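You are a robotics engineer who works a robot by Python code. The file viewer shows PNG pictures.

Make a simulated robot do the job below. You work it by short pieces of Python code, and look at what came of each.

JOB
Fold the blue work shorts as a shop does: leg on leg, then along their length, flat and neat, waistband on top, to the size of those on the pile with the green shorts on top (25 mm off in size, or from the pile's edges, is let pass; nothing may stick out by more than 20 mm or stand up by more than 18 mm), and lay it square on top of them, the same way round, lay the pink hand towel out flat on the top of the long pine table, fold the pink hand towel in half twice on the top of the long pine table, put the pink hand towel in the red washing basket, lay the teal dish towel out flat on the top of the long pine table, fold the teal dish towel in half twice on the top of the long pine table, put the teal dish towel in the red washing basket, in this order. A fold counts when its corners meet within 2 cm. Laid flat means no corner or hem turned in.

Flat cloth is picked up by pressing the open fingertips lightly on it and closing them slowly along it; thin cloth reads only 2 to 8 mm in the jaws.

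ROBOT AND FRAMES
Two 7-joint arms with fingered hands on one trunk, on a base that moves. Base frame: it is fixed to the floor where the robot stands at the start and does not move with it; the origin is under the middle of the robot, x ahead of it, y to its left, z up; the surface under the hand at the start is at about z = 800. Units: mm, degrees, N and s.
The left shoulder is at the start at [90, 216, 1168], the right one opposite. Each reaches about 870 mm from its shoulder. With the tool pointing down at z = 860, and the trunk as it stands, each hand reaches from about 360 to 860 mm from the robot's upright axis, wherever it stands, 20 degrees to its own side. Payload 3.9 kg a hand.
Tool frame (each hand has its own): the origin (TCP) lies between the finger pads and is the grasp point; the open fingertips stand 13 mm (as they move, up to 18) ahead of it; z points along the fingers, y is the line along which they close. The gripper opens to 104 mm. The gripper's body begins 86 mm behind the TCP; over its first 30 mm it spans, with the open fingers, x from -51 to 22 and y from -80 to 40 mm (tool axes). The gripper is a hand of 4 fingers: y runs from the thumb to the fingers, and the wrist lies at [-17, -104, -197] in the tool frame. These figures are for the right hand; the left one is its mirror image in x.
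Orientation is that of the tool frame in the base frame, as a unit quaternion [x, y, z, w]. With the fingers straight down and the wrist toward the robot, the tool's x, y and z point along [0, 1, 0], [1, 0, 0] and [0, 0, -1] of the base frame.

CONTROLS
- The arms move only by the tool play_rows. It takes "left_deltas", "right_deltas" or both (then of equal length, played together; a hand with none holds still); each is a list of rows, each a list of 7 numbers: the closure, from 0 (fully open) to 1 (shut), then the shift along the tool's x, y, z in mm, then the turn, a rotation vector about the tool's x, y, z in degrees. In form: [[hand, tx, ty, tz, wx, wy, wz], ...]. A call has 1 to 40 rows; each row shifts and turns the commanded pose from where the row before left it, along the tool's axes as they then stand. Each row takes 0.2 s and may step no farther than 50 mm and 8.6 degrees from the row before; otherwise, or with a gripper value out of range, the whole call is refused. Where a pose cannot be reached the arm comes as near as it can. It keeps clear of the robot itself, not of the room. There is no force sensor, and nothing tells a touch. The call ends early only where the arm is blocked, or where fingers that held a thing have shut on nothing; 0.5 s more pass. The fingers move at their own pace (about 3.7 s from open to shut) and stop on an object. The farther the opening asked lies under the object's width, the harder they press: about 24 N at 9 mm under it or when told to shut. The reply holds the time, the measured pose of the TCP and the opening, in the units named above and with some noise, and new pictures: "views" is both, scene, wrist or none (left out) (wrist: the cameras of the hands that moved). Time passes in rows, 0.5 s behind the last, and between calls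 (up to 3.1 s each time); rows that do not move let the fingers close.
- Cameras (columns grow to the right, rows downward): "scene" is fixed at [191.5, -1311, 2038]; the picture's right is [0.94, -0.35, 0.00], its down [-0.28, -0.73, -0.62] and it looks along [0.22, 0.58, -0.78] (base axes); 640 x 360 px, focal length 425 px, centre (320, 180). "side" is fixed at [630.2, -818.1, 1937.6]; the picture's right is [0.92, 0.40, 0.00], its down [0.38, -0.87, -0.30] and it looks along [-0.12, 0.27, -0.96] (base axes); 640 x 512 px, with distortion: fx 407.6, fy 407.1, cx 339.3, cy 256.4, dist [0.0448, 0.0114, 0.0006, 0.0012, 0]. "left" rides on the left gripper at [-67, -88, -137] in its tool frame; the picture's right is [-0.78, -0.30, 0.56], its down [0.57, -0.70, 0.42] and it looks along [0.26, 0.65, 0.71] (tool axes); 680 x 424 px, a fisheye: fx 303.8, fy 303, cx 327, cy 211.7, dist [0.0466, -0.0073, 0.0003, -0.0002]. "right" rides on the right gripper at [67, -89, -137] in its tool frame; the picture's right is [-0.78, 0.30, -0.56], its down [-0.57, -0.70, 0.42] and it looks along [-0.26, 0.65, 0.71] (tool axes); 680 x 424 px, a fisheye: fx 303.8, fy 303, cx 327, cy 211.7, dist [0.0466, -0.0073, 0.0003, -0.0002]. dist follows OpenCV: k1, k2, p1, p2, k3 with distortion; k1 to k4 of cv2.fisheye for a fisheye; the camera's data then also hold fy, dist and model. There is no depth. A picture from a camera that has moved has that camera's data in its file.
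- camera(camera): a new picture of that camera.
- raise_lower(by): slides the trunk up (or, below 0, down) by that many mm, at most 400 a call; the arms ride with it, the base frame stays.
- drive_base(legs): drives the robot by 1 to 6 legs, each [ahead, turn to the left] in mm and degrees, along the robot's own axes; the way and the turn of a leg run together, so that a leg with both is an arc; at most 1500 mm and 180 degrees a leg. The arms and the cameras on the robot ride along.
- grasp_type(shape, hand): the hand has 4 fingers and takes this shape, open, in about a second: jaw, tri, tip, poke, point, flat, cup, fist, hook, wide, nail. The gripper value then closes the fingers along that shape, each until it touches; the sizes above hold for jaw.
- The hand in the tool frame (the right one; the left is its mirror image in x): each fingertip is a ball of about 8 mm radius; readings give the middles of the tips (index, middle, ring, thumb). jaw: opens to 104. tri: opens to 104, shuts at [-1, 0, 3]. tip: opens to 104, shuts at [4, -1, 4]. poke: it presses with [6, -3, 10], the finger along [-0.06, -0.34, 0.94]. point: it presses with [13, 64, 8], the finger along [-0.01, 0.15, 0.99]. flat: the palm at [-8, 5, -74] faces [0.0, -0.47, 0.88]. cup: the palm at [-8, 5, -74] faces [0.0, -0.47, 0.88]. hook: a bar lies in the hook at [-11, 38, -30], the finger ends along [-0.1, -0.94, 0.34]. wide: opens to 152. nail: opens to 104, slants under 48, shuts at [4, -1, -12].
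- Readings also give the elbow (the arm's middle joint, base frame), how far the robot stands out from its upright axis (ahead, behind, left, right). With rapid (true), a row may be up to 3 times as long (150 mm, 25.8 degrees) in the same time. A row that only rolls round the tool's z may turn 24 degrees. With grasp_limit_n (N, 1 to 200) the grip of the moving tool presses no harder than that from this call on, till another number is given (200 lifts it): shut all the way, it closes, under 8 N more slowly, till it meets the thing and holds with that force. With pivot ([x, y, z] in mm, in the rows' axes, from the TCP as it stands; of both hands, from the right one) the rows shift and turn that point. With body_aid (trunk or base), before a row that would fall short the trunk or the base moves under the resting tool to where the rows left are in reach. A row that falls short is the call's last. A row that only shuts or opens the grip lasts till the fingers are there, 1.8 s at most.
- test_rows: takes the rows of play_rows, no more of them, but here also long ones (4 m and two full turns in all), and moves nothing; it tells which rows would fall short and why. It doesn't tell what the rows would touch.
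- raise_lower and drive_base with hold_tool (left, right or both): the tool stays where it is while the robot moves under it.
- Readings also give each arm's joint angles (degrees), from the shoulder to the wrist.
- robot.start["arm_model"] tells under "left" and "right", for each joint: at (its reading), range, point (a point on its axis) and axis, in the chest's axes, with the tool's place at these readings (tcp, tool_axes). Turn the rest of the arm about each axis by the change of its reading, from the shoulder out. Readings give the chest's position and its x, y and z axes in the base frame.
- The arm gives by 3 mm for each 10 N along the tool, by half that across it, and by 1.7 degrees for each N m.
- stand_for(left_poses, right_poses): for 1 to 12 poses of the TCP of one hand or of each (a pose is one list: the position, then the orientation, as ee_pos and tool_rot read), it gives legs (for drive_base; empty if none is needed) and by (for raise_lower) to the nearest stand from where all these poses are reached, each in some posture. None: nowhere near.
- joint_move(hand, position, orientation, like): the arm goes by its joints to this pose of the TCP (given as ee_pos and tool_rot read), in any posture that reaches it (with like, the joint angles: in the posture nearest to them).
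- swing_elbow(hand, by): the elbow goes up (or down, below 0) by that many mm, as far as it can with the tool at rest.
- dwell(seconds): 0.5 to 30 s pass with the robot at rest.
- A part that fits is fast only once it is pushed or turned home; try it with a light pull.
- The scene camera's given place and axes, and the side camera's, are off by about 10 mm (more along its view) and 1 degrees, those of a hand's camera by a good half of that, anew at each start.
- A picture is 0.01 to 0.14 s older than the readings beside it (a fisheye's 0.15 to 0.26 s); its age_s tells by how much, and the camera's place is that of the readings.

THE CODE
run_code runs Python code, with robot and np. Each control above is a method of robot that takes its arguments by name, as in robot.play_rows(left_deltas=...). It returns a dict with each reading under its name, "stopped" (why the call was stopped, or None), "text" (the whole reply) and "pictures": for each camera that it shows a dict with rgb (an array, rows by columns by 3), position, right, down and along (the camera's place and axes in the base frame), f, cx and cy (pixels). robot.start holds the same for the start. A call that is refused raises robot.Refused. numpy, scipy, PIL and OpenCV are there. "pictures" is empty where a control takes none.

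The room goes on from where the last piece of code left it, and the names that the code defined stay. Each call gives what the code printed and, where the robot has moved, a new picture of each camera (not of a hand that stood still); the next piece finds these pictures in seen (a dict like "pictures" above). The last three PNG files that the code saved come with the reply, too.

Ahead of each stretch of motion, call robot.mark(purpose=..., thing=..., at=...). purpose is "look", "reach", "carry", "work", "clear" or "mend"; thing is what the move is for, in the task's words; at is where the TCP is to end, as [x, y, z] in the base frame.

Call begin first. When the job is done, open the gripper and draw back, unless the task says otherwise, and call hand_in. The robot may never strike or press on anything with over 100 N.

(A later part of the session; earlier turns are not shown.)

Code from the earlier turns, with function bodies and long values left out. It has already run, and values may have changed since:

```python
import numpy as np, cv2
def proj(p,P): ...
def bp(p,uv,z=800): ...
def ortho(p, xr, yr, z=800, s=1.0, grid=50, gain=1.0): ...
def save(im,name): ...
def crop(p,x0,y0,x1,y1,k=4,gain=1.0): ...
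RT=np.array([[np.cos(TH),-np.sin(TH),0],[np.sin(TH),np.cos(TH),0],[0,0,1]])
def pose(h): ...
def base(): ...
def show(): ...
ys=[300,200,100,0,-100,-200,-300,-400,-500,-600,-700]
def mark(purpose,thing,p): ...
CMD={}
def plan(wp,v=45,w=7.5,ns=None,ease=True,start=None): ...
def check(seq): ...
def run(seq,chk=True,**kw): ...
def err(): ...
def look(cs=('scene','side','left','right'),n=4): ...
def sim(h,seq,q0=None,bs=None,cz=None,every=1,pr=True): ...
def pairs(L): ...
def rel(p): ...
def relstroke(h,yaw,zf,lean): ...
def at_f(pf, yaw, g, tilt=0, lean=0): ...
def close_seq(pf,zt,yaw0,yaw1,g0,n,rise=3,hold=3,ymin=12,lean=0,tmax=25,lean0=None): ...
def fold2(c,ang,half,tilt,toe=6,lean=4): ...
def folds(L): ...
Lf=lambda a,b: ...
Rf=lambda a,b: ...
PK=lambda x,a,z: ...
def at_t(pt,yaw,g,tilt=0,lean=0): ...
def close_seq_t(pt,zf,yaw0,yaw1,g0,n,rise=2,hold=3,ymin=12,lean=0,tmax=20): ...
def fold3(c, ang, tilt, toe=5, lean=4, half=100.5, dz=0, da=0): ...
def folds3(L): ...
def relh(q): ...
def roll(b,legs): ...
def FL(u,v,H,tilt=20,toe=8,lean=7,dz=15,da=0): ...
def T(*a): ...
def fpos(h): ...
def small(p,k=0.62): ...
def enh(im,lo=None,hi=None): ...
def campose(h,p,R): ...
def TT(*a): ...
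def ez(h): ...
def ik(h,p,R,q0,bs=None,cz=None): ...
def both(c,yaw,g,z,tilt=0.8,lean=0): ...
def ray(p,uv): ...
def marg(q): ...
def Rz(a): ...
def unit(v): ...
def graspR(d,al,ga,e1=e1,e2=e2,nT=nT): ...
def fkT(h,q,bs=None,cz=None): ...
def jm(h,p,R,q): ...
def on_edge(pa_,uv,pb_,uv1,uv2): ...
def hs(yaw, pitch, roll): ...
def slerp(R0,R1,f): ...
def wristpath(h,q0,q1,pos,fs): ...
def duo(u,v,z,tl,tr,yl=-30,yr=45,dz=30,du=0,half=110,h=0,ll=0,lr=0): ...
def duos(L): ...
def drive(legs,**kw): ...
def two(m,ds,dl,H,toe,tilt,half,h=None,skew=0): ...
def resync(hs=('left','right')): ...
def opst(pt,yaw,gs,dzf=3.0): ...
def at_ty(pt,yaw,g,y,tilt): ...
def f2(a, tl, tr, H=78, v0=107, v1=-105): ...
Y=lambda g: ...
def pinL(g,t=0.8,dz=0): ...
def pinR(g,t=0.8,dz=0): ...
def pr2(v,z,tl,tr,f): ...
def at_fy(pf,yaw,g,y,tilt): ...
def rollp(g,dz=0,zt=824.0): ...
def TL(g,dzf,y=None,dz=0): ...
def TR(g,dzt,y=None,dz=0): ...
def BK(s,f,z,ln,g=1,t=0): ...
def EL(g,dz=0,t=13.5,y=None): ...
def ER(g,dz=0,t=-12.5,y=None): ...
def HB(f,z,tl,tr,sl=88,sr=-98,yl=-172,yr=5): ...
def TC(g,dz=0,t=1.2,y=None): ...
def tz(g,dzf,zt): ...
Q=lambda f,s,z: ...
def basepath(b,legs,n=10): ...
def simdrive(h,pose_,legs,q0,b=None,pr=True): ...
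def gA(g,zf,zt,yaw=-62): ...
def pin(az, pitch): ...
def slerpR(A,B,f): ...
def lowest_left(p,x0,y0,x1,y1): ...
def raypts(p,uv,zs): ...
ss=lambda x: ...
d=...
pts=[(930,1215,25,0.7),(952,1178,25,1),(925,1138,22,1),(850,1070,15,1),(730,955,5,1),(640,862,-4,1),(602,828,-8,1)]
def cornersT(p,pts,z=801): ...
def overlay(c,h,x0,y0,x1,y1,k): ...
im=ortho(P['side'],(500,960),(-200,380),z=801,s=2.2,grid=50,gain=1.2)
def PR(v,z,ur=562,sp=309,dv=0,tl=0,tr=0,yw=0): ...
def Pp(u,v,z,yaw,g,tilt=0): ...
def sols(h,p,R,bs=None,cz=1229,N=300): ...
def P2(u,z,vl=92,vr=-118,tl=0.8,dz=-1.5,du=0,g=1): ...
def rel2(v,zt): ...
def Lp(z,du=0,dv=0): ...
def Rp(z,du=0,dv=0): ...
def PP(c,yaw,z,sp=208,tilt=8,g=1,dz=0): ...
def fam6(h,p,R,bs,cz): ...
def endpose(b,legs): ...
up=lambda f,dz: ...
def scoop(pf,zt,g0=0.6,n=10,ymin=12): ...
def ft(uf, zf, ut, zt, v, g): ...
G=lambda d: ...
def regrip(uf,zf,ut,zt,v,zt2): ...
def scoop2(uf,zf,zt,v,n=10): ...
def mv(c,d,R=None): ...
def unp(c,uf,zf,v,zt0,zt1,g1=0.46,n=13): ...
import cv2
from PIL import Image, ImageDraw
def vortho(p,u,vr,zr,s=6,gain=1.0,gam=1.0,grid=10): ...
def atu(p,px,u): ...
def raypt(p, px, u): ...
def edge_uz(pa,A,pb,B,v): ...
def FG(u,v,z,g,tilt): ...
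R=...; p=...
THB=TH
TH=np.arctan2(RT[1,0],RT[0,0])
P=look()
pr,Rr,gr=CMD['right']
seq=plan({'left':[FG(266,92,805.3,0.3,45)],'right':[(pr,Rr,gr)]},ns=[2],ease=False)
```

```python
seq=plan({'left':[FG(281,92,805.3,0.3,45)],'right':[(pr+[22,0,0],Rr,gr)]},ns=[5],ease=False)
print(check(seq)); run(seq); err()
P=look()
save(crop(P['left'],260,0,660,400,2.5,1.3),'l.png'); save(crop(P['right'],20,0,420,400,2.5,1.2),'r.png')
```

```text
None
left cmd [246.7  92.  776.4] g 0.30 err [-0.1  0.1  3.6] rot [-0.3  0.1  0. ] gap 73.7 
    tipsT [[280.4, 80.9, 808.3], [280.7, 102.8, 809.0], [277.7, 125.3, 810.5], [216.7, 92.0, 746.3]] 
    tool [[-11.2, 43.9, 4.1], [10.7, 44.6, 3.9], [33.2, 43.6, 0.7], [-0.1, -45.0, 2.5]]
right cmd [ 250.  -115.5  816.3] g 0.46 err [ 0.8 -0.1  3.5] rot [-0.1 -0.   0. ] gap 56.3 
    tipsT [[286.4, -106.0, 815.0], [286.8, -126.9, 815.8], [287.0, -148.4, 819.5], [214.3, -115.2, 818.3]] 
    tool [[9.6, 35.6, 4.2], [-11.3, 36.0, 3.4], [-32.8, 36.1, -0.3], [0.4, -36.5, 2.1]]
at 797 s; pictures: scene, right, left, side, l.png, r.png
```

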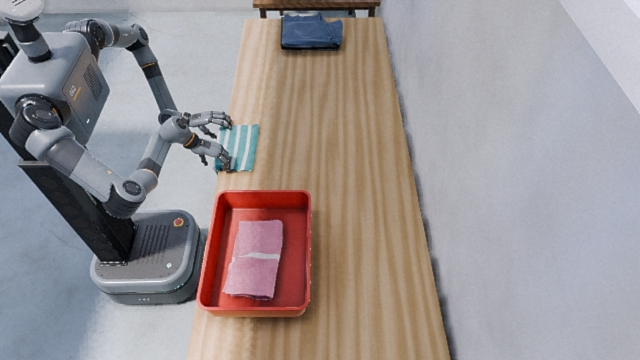

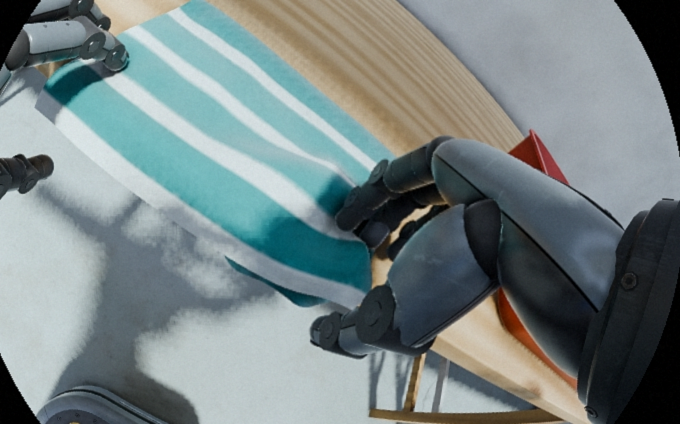

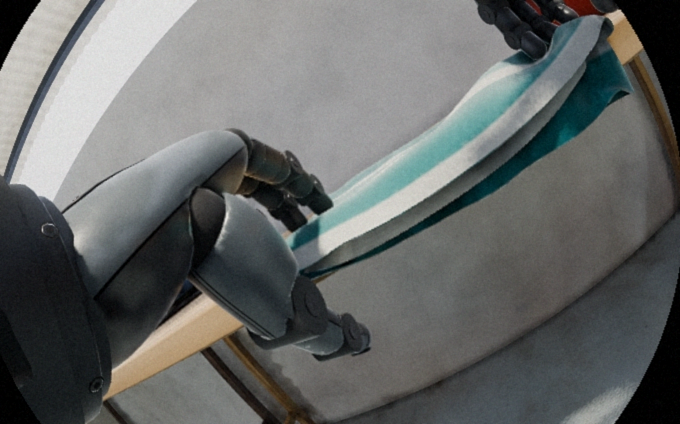

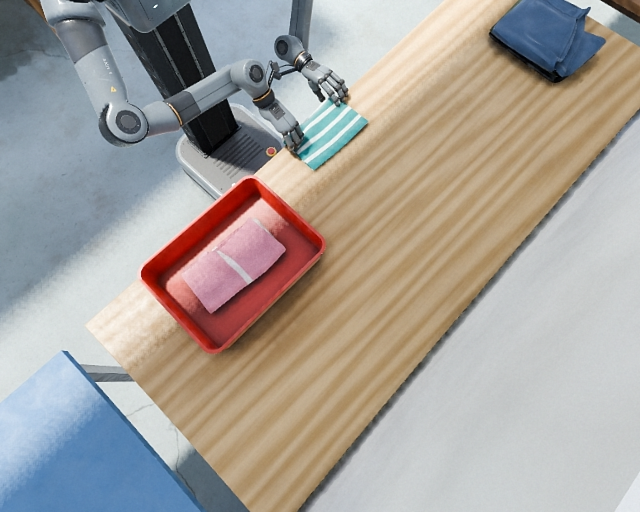

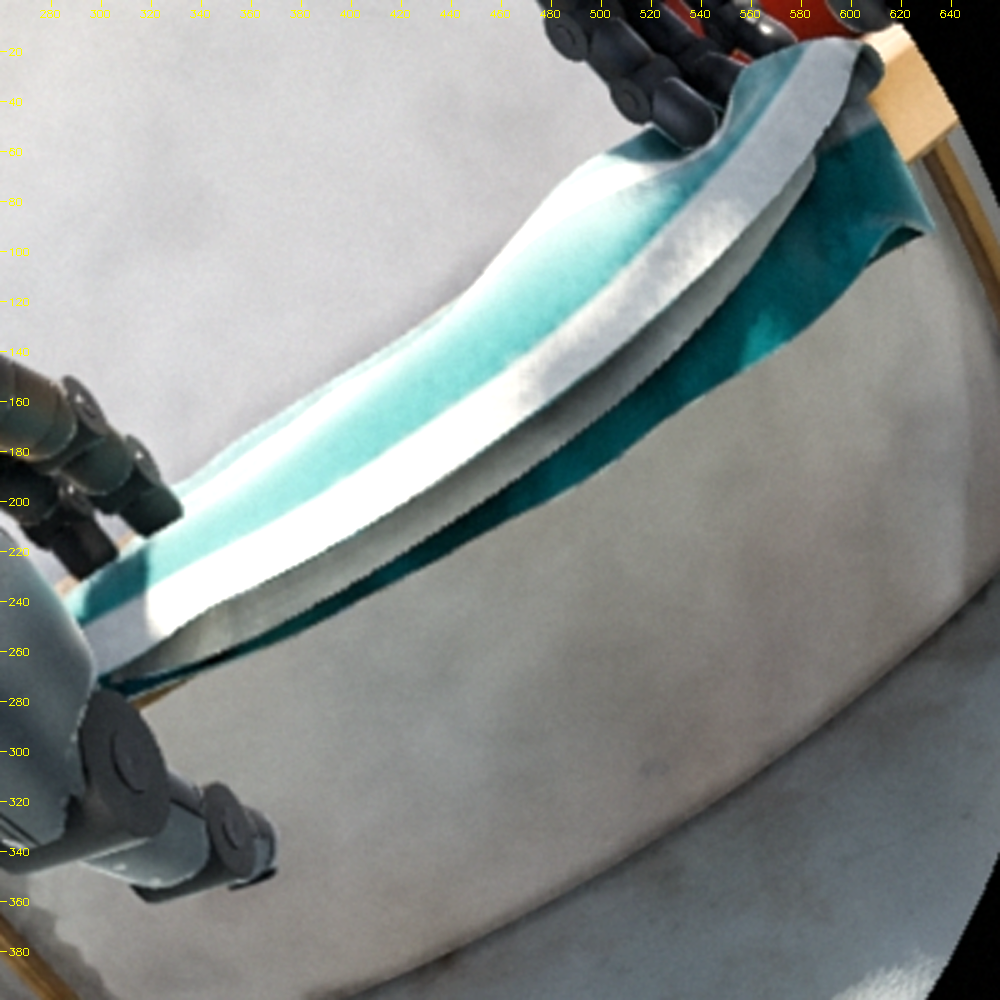

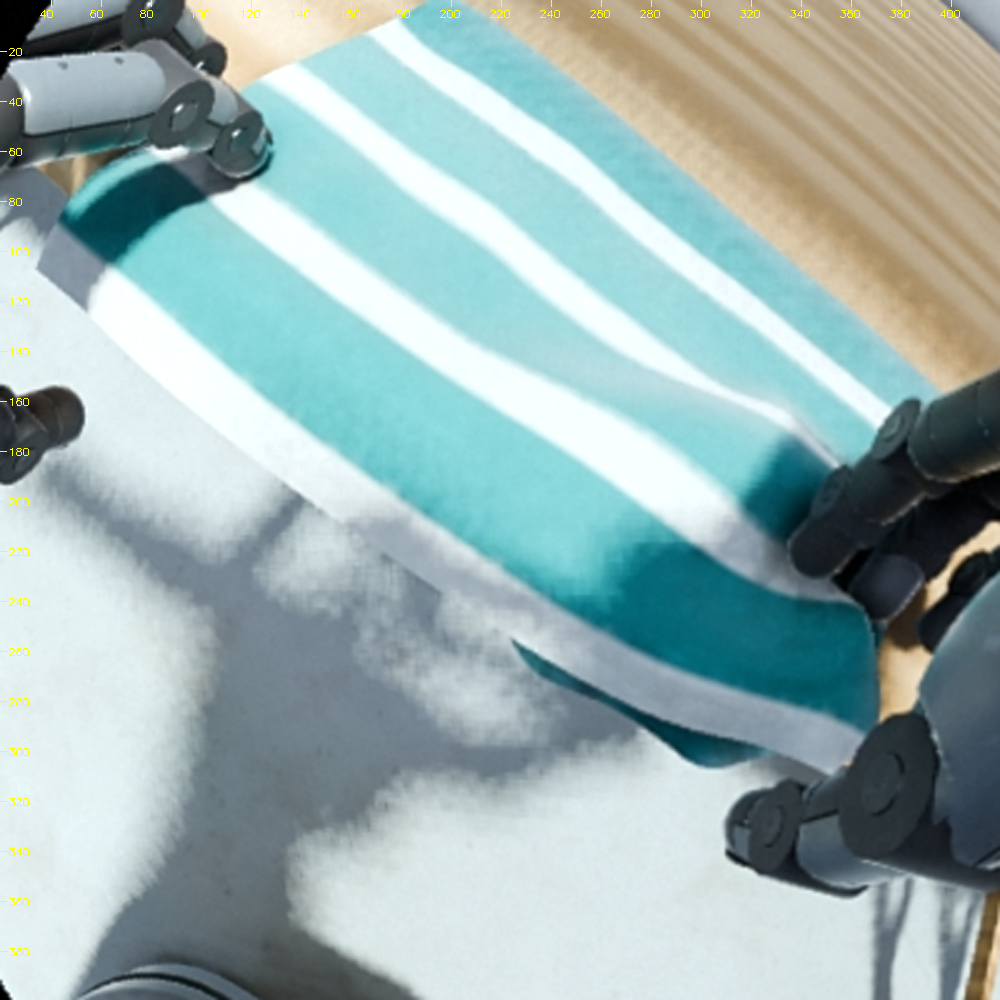

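```python
P=look(n=6)
save(np.asarray(ortho(P['right'],(200,420),(-180,140),806,3.2,20,1.0)),'o1.png')
save(np.asarray(ortho(P['side'],(200,420),(-180,140),806,3.2,20,1.0)),'o2.png')
save(np.asarray(vortho(P['left'],246,(-160,130),(730,850),4,1.4,0.8)),'o3.png')
```

```text
at 797 s; pictures: o1.png, o2.png, o3.png
```

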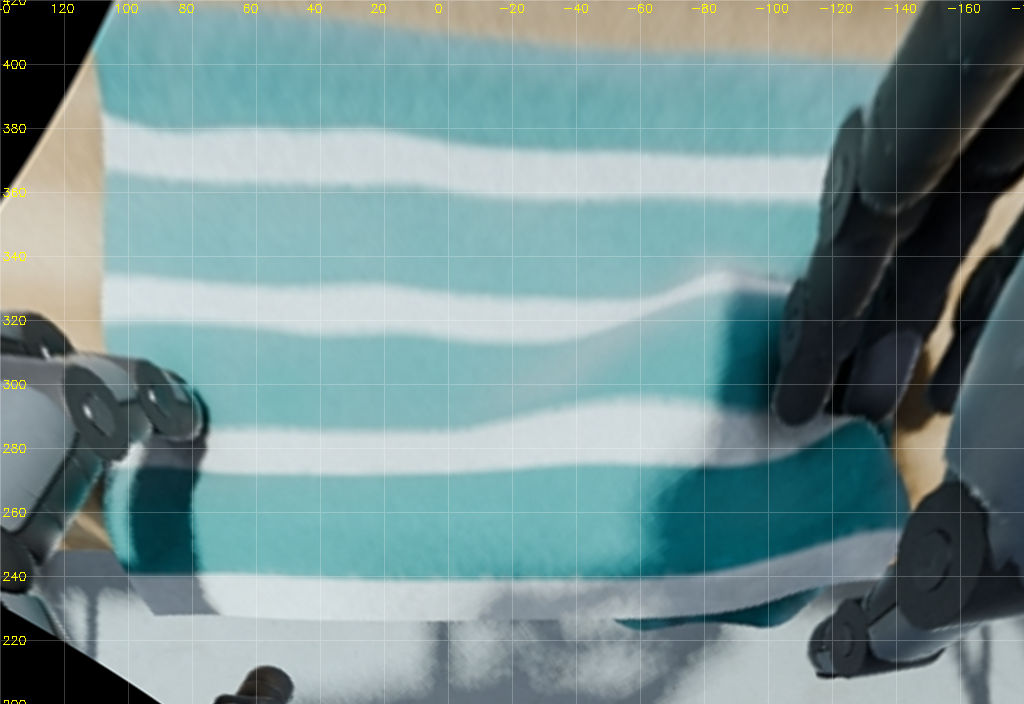

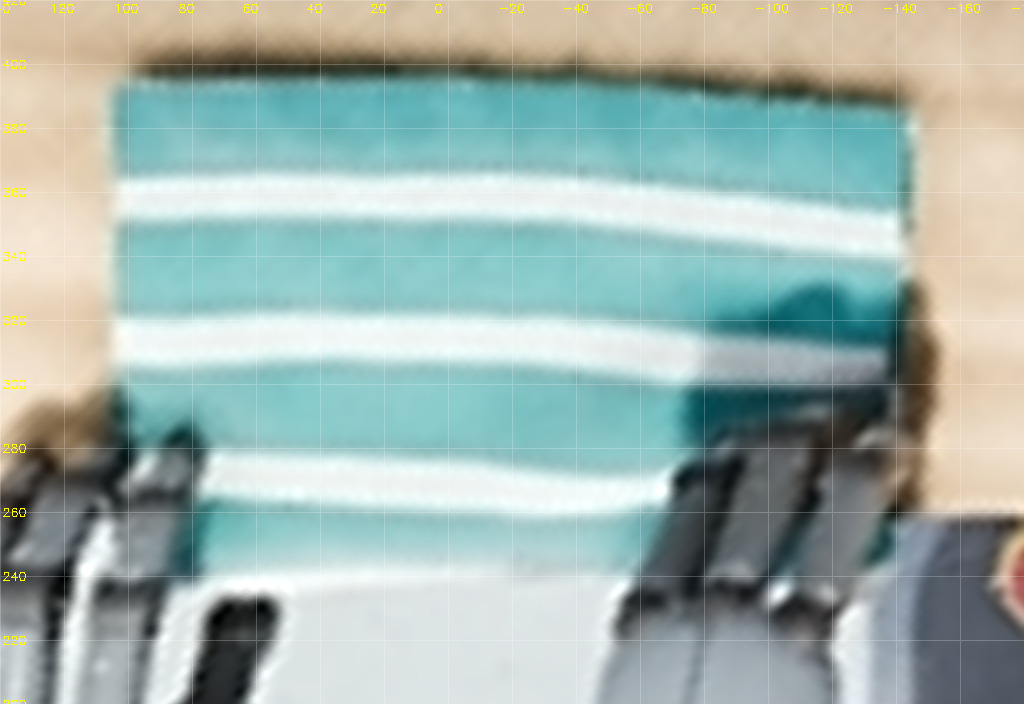

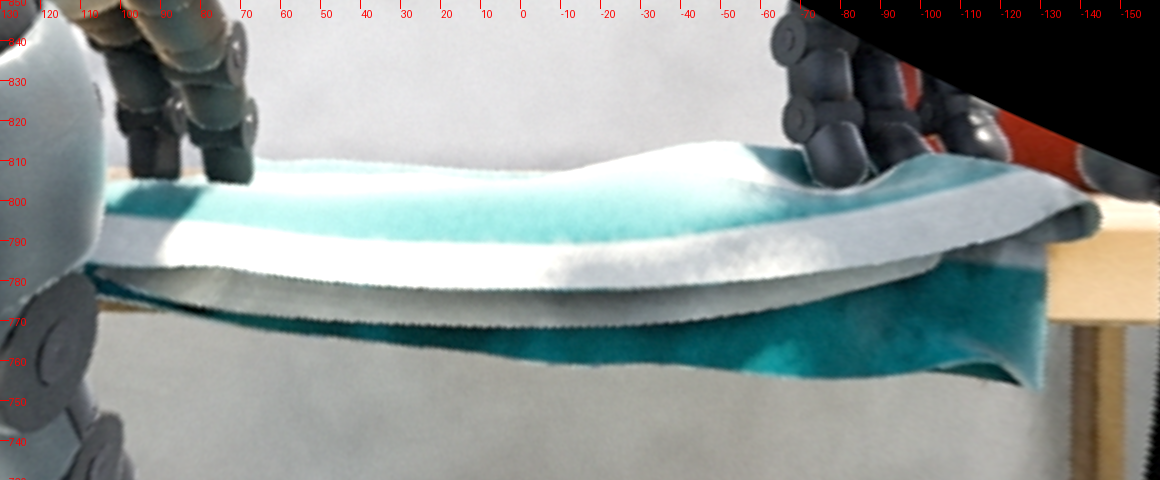

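```python
print('camL',P['left']['position'],'camR',P['right']['position'], list(P['left'].keys()))
def curve_tri(pa,pts,pb,poly):
    poly=np.array(poly,float); D=np.concatenate([np.linspace(poly[i],poly[i+1],30) for i in range(len(poly)-1)])
    out=[]
    for q in pts:
        best=min(((TT((pa,q),(pb,d))) for d in D[::2]),key=lambda a:np.sum(np.abs(a[1])))
        out.append(best); print(q,best)
    return out
save(crop(P['left'],280,200,420,320,7,1.2),'l.png'); save(crop(P['right'],10,30,170,190,6,1.0),'r.png'); save(crop(P['left'],500,0,660,160,6,1.8),'l2.png')
```

```text
camL [ 82.7  28.5 809.7] camR [162.9 -41.6 956.3] ['position', 'right', 'down', 'along', 'f', 'cx', 'cy', 'fy', 'dist', 'model', 'age_s', 'rgb']
at 797 s; pictures: l.png, r.png, l2.png
```

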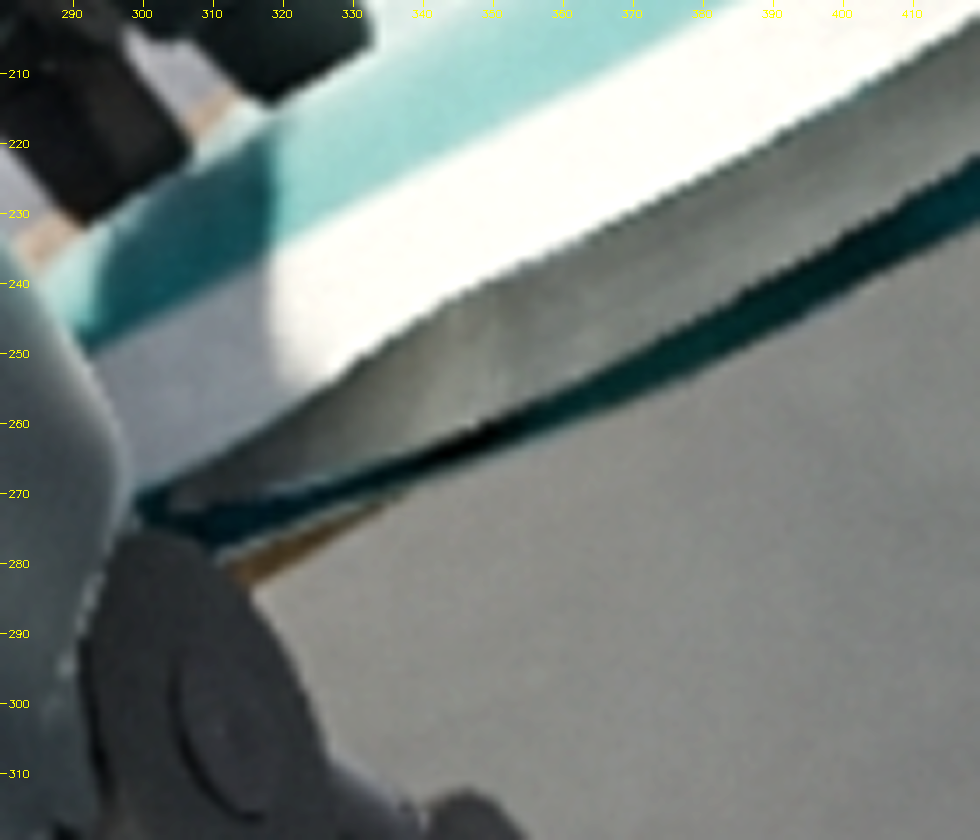

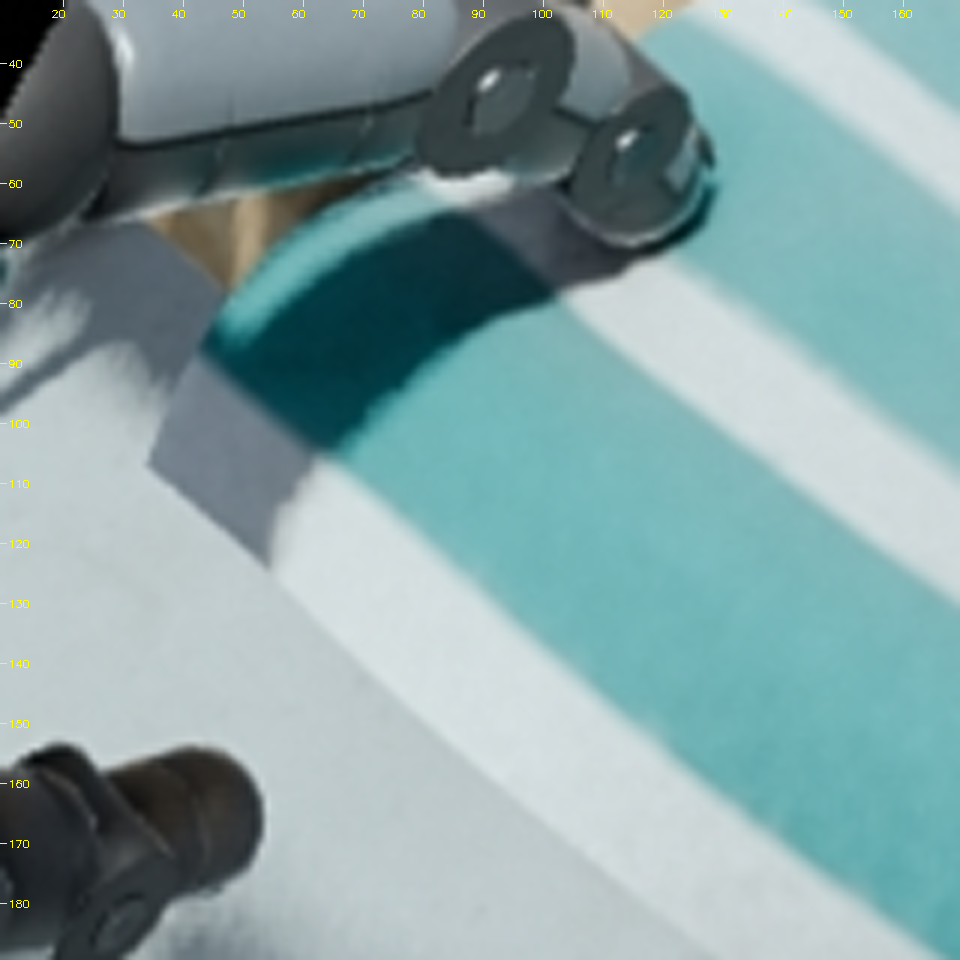

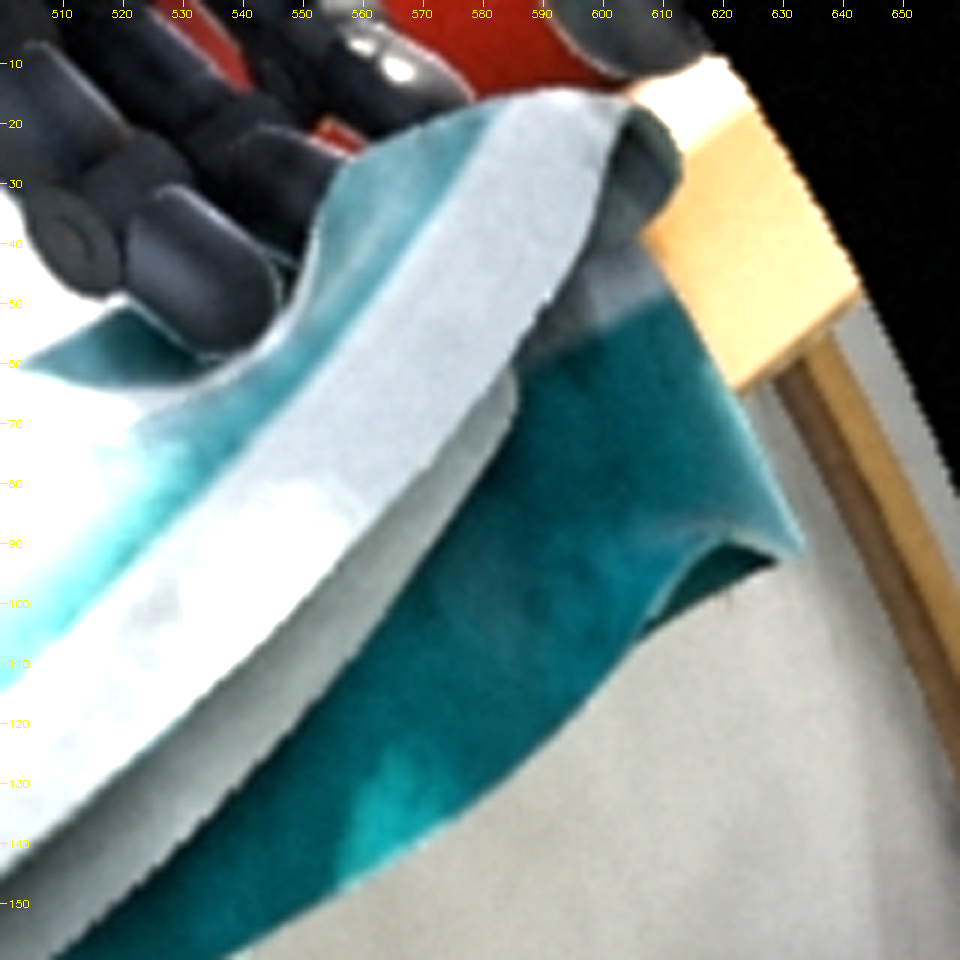

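```python
L,Rr_=P['left'],P['right']
print('T corner', TT((L,(297,270)),(Rr_,(34.5,107))))
Tpoly=[(34.5,107),(55,124.5),(90,156),(128,189),(180,226),(240,266),(300,295),(350,308)]
curve_tri(L,[(325,255),(390,219),(500,144),(560,86),(595,42)],Rr_,Tpoly)
print('3rd')
curve_tri(Rr_,[(225,256),(260,280),(290,302),(305,307),(325,301)],L,[(480,195),(510,176),(538,159),(570,138),(590,122),(607,103),(614,93),(621,89),(633,92)])
```

```text
T corner (array([235.9, 105.6, 787.6]), array([1.6, 1.6]))
(325, 255) (array([237.2,  86.1, 785.1]), array([0.4, 0.4]))
(390, 219) (array([237.4,  45.5, 781.3]), array([0.1, 0.1]))
(500, 144) (array([237.2, -24. , 779.8]), array([0.3, 0.3]))
(560, 86) (array([236.1, -72.9, 785.2]), array([0.5, 0.5]))
(595, 42) (array([ 238.8, -114.5,  792.4]), array([0.2, 0.2]))
3rd
(225, 256) (array([246.9, -55.8, 757.2]), array([0.2, 0.2]))
(260, 280) (array([246. , -86.1, 756.4]), array([0.1, 0.1]))
(290, 302) (array([ 241.3, -111.9,  761.2]), array([0., 0.]))
(305, 307) (array([ 246.7, -127. ,  754.4]), array([0.1, 0.1]))
(325, 301) (array([ 263.1, -144.6,  747.3]), array([0.1, 0.1]))
at 797 s; pictures: none, as the robot has not moved
```

```python
def toolplane(h,pic,px,x):
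    p,R=pose(h)[:2]; o=np.asarray(pic['position']); a=np.asarray(bp(pic,px,700.0)); d=a-o
    pr_=np.asarray(proj(pic,(o+d*0.01)[None]))[0]
    o_=R.T@(o-p); d_=R.T@d; t=(x-o_[0])/d_[0]; return (o_+t*d_).round(1)
save(crop(P['left'],180,170,400,390,4.5,1.5),'l.png')
for px in [(312,303),(352,335)]: print(px,toolplane('left',L,px,-9))
for px in [(366,340)]: print(px,toolplane('left',L,px,0))
# side silhouette of the thumb in the tool's y-z plane
p,R=pose('left')[:2]
ys=np.arange(-100,80,0.2); zs=np.arange(-130,30,0.2); Y,Z=np.meshgrid(ys,zs)
pts=p+ (np.stack([np.zeros(Y.size),Y.ravel(),Z.ravel()],1))@R.T
px=np.asarray(proj(L,pts),np.float32).reshape(Y.shape+(2,))
im=cv2.remap(np.asarray(L['rgb'],np.float32),px[...,0],px[...,1],cv2.INTER_CUBIC)
im=Image.fromarray((np.clip(im*1.4/255,0,1)**0.8*255).astype(np.uint8)); d=ImageDraw.Draw(im)
for y in range(-100,80,20): d.line([(y+100)*5,0,(y+100)*5,800],fill=(255,0,0)); d.text(((y+100)*5+2,2),str(y),fill=(255,255,0))
for z in range(-120,30,20): d.line([0,(z+130)*5,900,(z+130)*5],fill=(255,0,0)); d.text((2,(z+130)*5+2),str(z),fill=(255,255,0))
save(np.asarray(im),'t.png')
```

```text
Traceback (most recent call last):
  File "code430", line 7, in <module>
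    for px in [(312,303),(352,335)]: print(px,toolplane('left',L,px,-9))
                                              ~~~~~~~~~^^^^^^^^^^^^^^^^
  File "code430", line 5, in toolplane
    o_=R.T@(o-p); d_=R.T@d; t=(x-o_[0])/d_[0]; return (o_+t*d_).round(1)
                     ~~~^~
ValueError: matmul: Input operand 1 has a mismatch in its core dimension 0, with gufunc signature (n?,k),(k,m?)->(n?,m?) (size 1 is different from 3)
at 797 s; pictures: l.png
```

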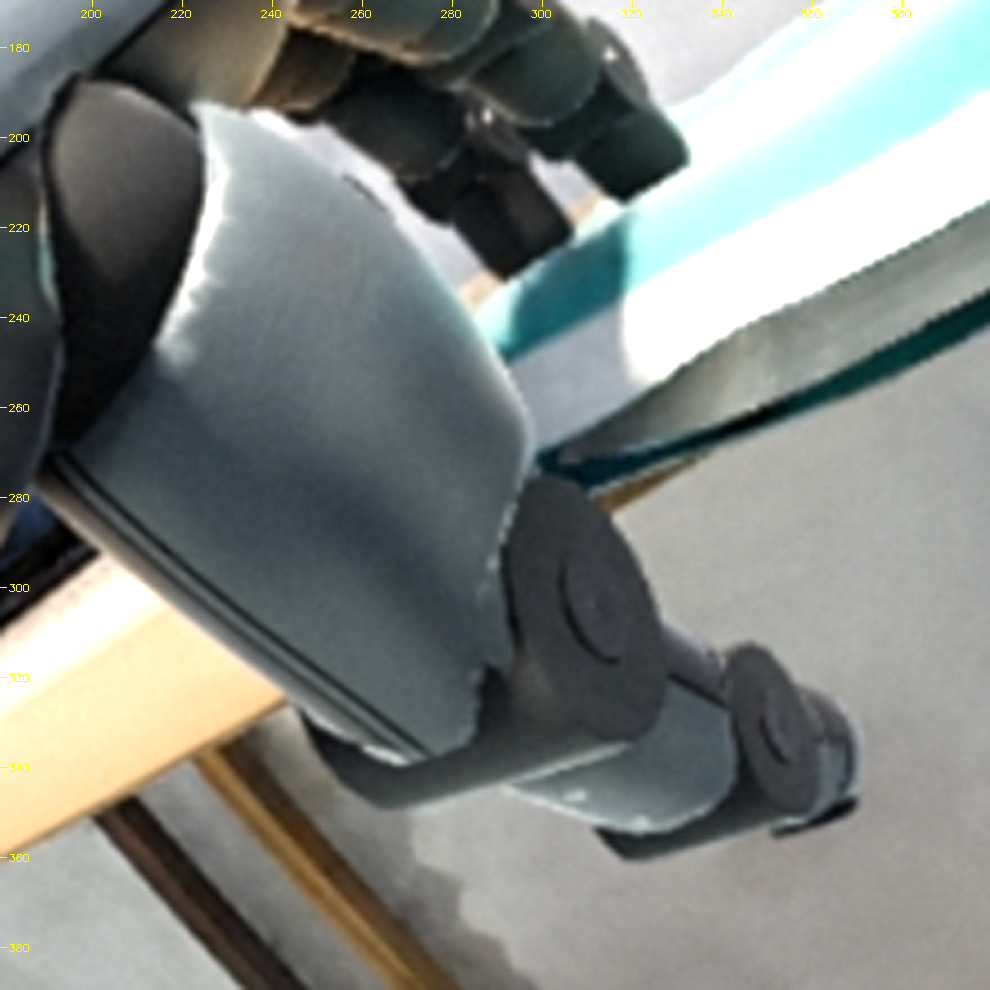

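```python
def toolplane(h,pic,px,x):
    p,R=pose(h)[:2]; o=np.asarray(pic['position']).ravel(); a=np.asarray(bp(pic,px,700.0)).ravel(); d=a-o
    o_=R.T@(o-p); d_=R.T@d; t=(x-o_[0])/d_[0]; return (o_+t*d_).round(1)
for px in [(312,303),(352,331)]: print(px,toolplane('left',L,px,-10),toolplane('left',L,px,-8))
p,R=pose('left')[:2]
def sil(pic,p,R,name):
    ys=np.arange(-100,80,0.2); zs=np.arange(-130,30,0.2); Y,Z=np.meshgrid(ys,zs)
    pts=p+ (np.stack([np.zeros(Y.size),Y.ravel(),Z.ravel()],1))@R.T
    px=np.asarray(proj(pic,pts),np.float32).reshape(Y.shape+(2,))
    im=cv2.remap(np.asarray(pic['rgb'],np.float32),px[...,0],px[...,1],cv2.INTER_CUBIC)
    im=Image.fromarray((np.clip(im*1.4/255,0,1)**0.8*255).astype(np.uint8)); d=ImageDraw.Draw(im)
    for y in range(-100,80,20): d.line([(y+100)*5,0,(y+100)*5,800],fill=(255,0,0)); d.text(((y+100)*5+2,2),str(y),fill=(255,255,0))
    for z in range(-120,30,20): d.line([0,(z+130)*5,900,(z+130)*5],fill=(255,0,0)); d.text((2,(z+130)*5+2),str(z),fill=(255,255,0))
    save(np.asarray(im),name)
sil(L,p,R,'t.png'); sil(Rr_,p,R,'t2.png')
```

```text
(312, 303) [-10.  -43.7 -45.2] [ -8.  -41.8 -41.7]
(352, 331) [-10.  -52.  -19.5] [ -8.  -50.4 -15.1]
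at 797 s; pictures: t.png, t2.png
```

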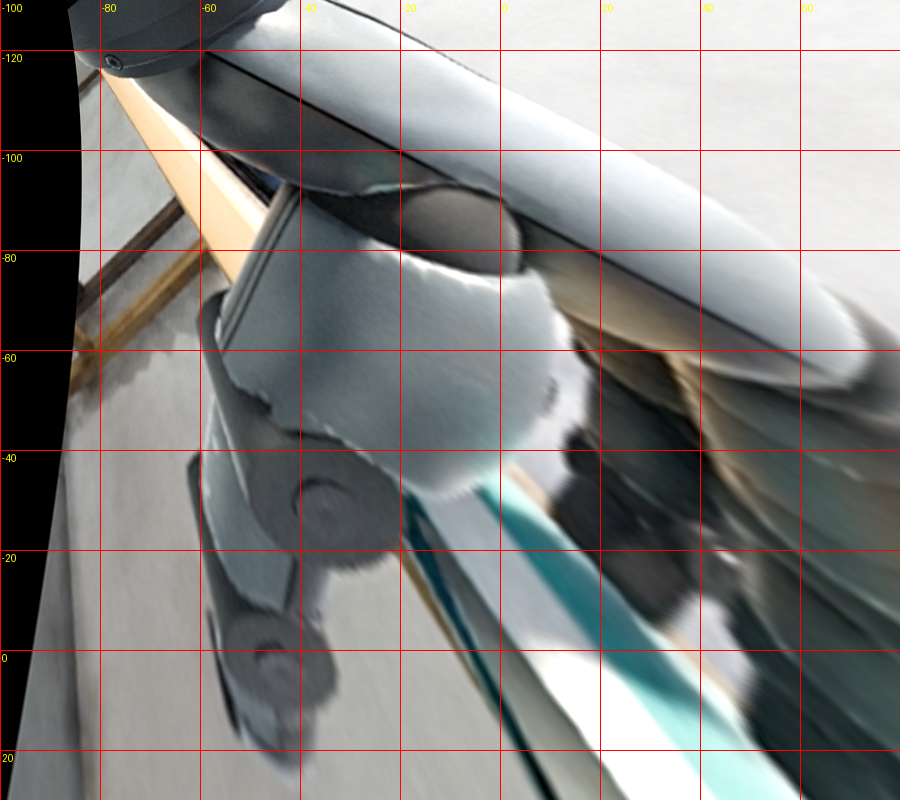

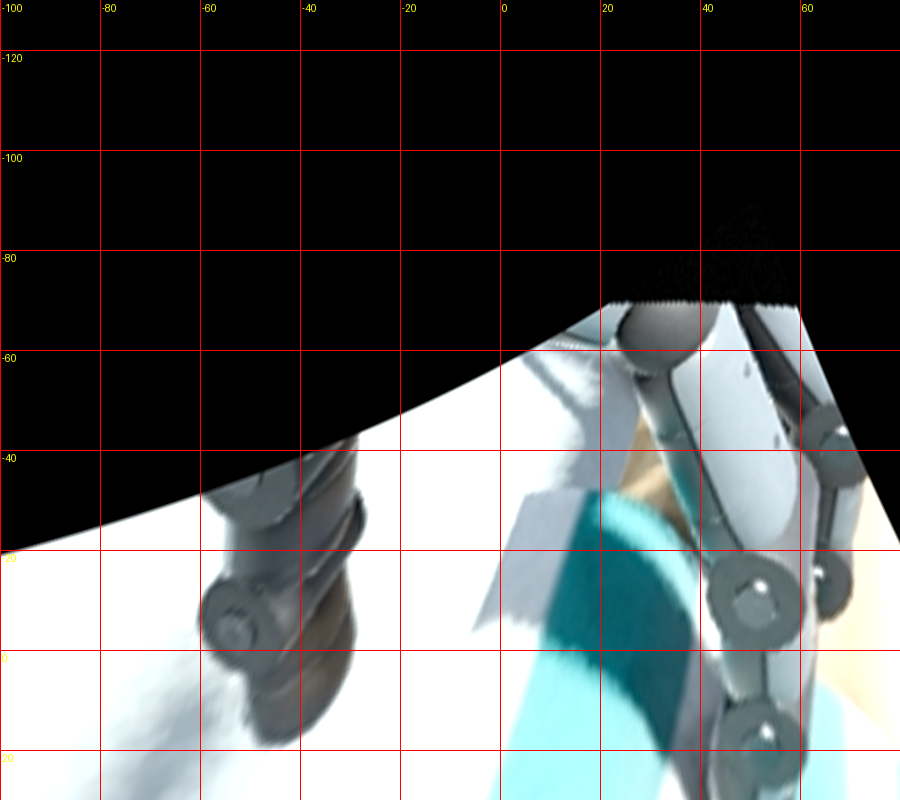

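```python
for tilt in (75,85):
    wp={'left':[FG(263,92,805.3,0.3,45),FG(250,92,822,0.3,50),THB(205,90,735,0.3,tilt),THB(262,90,742,0.3,tilt),THB(236,90,795,0.6,tilt)],
        'right':[(pr+[2,0,0],Rr,gr),FG(255,-116,830,0.4,12),THB(205,-116,735,0.3,tilt),THB(262,-116,742,0.3,tilt),THB(236,-116,795,0.6,tilt)]}
    seq=plan(wp,ns=[4,2,12,4,6],ease=False)
    print(tilt,type(seq), check(seq))
    for h in ('left','right'): sim(h,seq[h],every=4)
```

```text
75 <class 'dict'> None
0 [243.  92. 776.] e 0.0 [9, 62, -77, 98, -75, -66, 140] el [ -87.  333. 1073.] wr [ 30. 109. 841.] box 265.0
4 [223.  92. 783.] e 0.0 [7, 62, -78, 99, -78, -70, 141] el [ -96.  335. 1075.] wr [  7. 109. 839.] box 259.0
8 [216.  92. 788.] e 0.0 [6, 59, -78, 93, -86, -77, 145] el [ -98.  325. 1060.] wr [ -5. 109. 811.] box 280.0
12 [214.  91. 783.] e 0.0 [7, 53, -79, 84, -92, -84, 150] el [ -96.  306. 1038.] wr [ -8. 108. 773.] box 312.0
16 [214.  90. 779.] e 0.0 [7, 47, -79, 73, -97, -92, 154] el [ -91.  284. 1017.] wr [ -5. 107. 737.] box 346.0
20 [262.  90. 783.] e 0.0 [11, 44, -77, 68, -96, -89, 157] el [ -68.  272. 1011.] wr [ 45. 107. 733.] box 362.0
24 [267.  90. 800.] e 0.0 [12, 47, -76, 72, -96, -88, 155] el [ -67.  282. 1020.] wr [ 50. 107. 750.] box 349.0
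27 [241.  90. 824.] e 0.0 [9, 52, -77, 81, -96, -90, 151] el [ -81.  301. 1036.] wr [ 24. 107. 774.] box 319.0
0 [ 246. -116.  816.] e 0.0 [48, 36, -89, 114, 11, -81, 101] el [  92. -471. 1079.] wr [ 145. -132. 1015.] box 223.0
4 [ 221. -116.  821.] e 0.0 [46, 36, -94, 117, 0, -85, 106] el [  83. -474. 1070.] wr [  99. -133. 1007.] box 180.0
8 [ 214. -116.  818.] e 0.0 [44, 32, -106, 110, -27, -93, 117] el [  72. -459. 1049.] wr [  30. -133.  943.] box 154.0
12 [ 214. -116.  796.] e 0.0 [40, 24, -114, 90, -45, -101, 128] el [  57. -424. 1020.] wr [  -3. -133.  847.] box 221.0
16 [ 213. -116.  780.] e 0.0 [35, 12, -119, 64, -56, -111, 139] el [  30. -376.  990.] wr [  -7. -133.  750.] box 314.0
20 [ 262. -116.  783.] e 0.0 [35, 10, -114, 52, -60, -106, 143] el [  28. -362.  988.] wr [  45. -133.  733.] box 345.0
24 [ 267. -116.  800.] e 0.0 [37, 12, -113, 58, -60, -106, 140] el [  39. -372.  996.] wr [  50. -133.  750.] box 331.0
27 [ 241. -116.  824.] e 0.0 [38, 16, -114, 68, -62, -110, 135] el [  45. -389. 1002.] wr [  24. -133.  774.] box 299.0
85 <class 'dict'> None
0 [243.  92. 776.] e 0.0 [9, 62, -77, 98, -75, -66, 140] el [ -87.  333. 1073.] wr [ 30. 109. 841.] box 265.0
4 [223.  92. 783.] e 0.0 [7, 62, -78, 99, -78, -69, 141] el [ -96.  335. 1075.] wr [  7. 109. 839.] box 259.0
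8 [213.  92. 789.] e 0.0 [6, 58, -78, 91, -88, -79, 146] el [ -99.  321. 1054.] wr [ -9. 109. 801.] box 287.0
12 [208.  91. 784.] e 0.0 [6, 50, -79, 78, -96, -90, 152] el [ -96.  295. 1026.] wr [-12. 108. 751.] box 332.0
16 [206.  90. 780.] e 0.0 [7, 41, -78, 63, -101, -101, 158] el [-88. 260. 998.] wr [ -3. 107. 704.] box 377.0
20 [254.  90. 784.] e 0.0 [12, 37, -76, 55, -101, -99, 162] el [-63. 242. 991.] wr [ 49. 107. 697.] box 396.0
24 [259.  90. 801.] e 0.0 [12, 40, -76, 60, -101, -98, 160] el [ -62.  254. 1000.] wr [ 54. 107. 714.] box 383.0
27 [235.  90. 825.] e 0.0 [10, 46, -76, 70, -101, -99, 155] el [ -75.  278. 1015.] wr [ 30. 107. 738.] box 354.0
0 [ 246. -116.  816.] e 0.0 [48, 36, -89, 114, 11, -81, 101] el [  92. -471. 1079.] wr [ 145. -132. 1015.] box 223.0
4 [ 222. -116.  821.] e 0.0 [46, 36, -94, 117, 0, -85, 106] el [  83. -474. 1071.] wr [  99. -133. 1007.] box 180.0
8 [ 211. -116.  818.] e 0.0 [43, 31, -107, 109, -30, -95, 118] el [  70. -456. 1045.] wr [  22. -133.  935.] box 155.0
12 [ 207. -116.  797.] e 0.0 [39, 21, -116, 86, -49, -105, 130] el [  51. -414. 1012.] wr [ -14. -133.  826.] box 239.0
16 [ 206. -116.  781.] e 0.0 [27, 9, -111, 51, -70, -111, 141] el [  -5. -363.  970.] wr [  -7. -133.  716.] box 348.0
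20 [ 254. -116.  784.] e 0.0 [26, 4, -102, 35, -78, -107, 148] el [ -12. -334.  967.] wr [  49. -133.  697.] box 380.0
24 [ 259. -116.  801.] e 0.0 [28, 7, -101, 42, -78, -106, 144] el [  -0. -351.  972.] wr [  54. -133.  714.] box 366.0
27 [ 235. -116.  825.] e 0.0 [29, 12, -103, 54, -80, -109, 137] el [   6. -377.  976.] wr [  31. -133.  738.] box 336.0
at 797 s; pictures: scene, side
```

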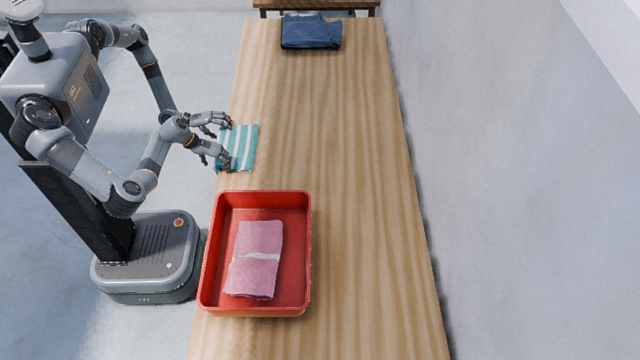

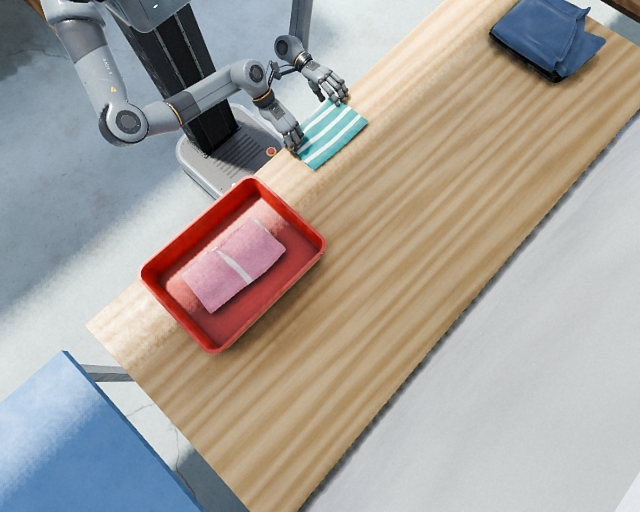

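```python
mark('mend','teal dish towel',FG(264,92,805.3,0.3,45)[0])
seq=plan({'left':[FG(264,92,805.3,0.3,45)],'right':[(pr+[0,0,0],Rr,gr)]},ns=[5],ease=False)
print(check(seq)); run(seq); err()
P=look(n=6)
save(np.asarray(ortho(P['right'],(200,420),(-180,140),806,3.2,20,1.0)),'o1.png')
save(np.asarray(ortho(P['side'],(200,420),(-180,140),806,3.2,20,1.0)),'o2.png')
save(np.asarray(vortho(P['left'],246,(-160,130),(730,850),4,1.4,0.8)),'o3.png')
```

```text
None
left cmd [229.7  92.  776.4] g 0.30 err [ 1.6 -0.1  3.6] rot [-0.3  0.1  0. ] gap 72.8 
    tipsT [[265.1, 80.7, 808.3], [265.4, 102.6, 809.0], [262.4, 125.1, 810.5], [201.4, 91.8, 746.3]] 
    tool [[-11.2, 43.9, 4.1], [10.7, 44.6, 3.9], [33.2, 43.6, 0.7], [-0.1, -45.0, 2.5]]
right cmd [ 228.  -115.5  816.3] g 0.46 err [ 1.1 -0.3  3.1] rot [-0.1 -0.   0. ] gap 56.5 
    tipsT [[264.6, -106.2, 814.6], [265.0, -127.1, 815.4], [265.2, -148.6, 819.1], [192.6, -115.3, 817.9]] 
    tool [[9.6, 35.6, 4.2], [-11.3, 36.0, 3.4], [-32.8, 36.1, -0.3], [0.4, -36.5, 2.1]]
at 799 s; pictures: scene, right, left, side, o1.png, o2.png, o3.png
```

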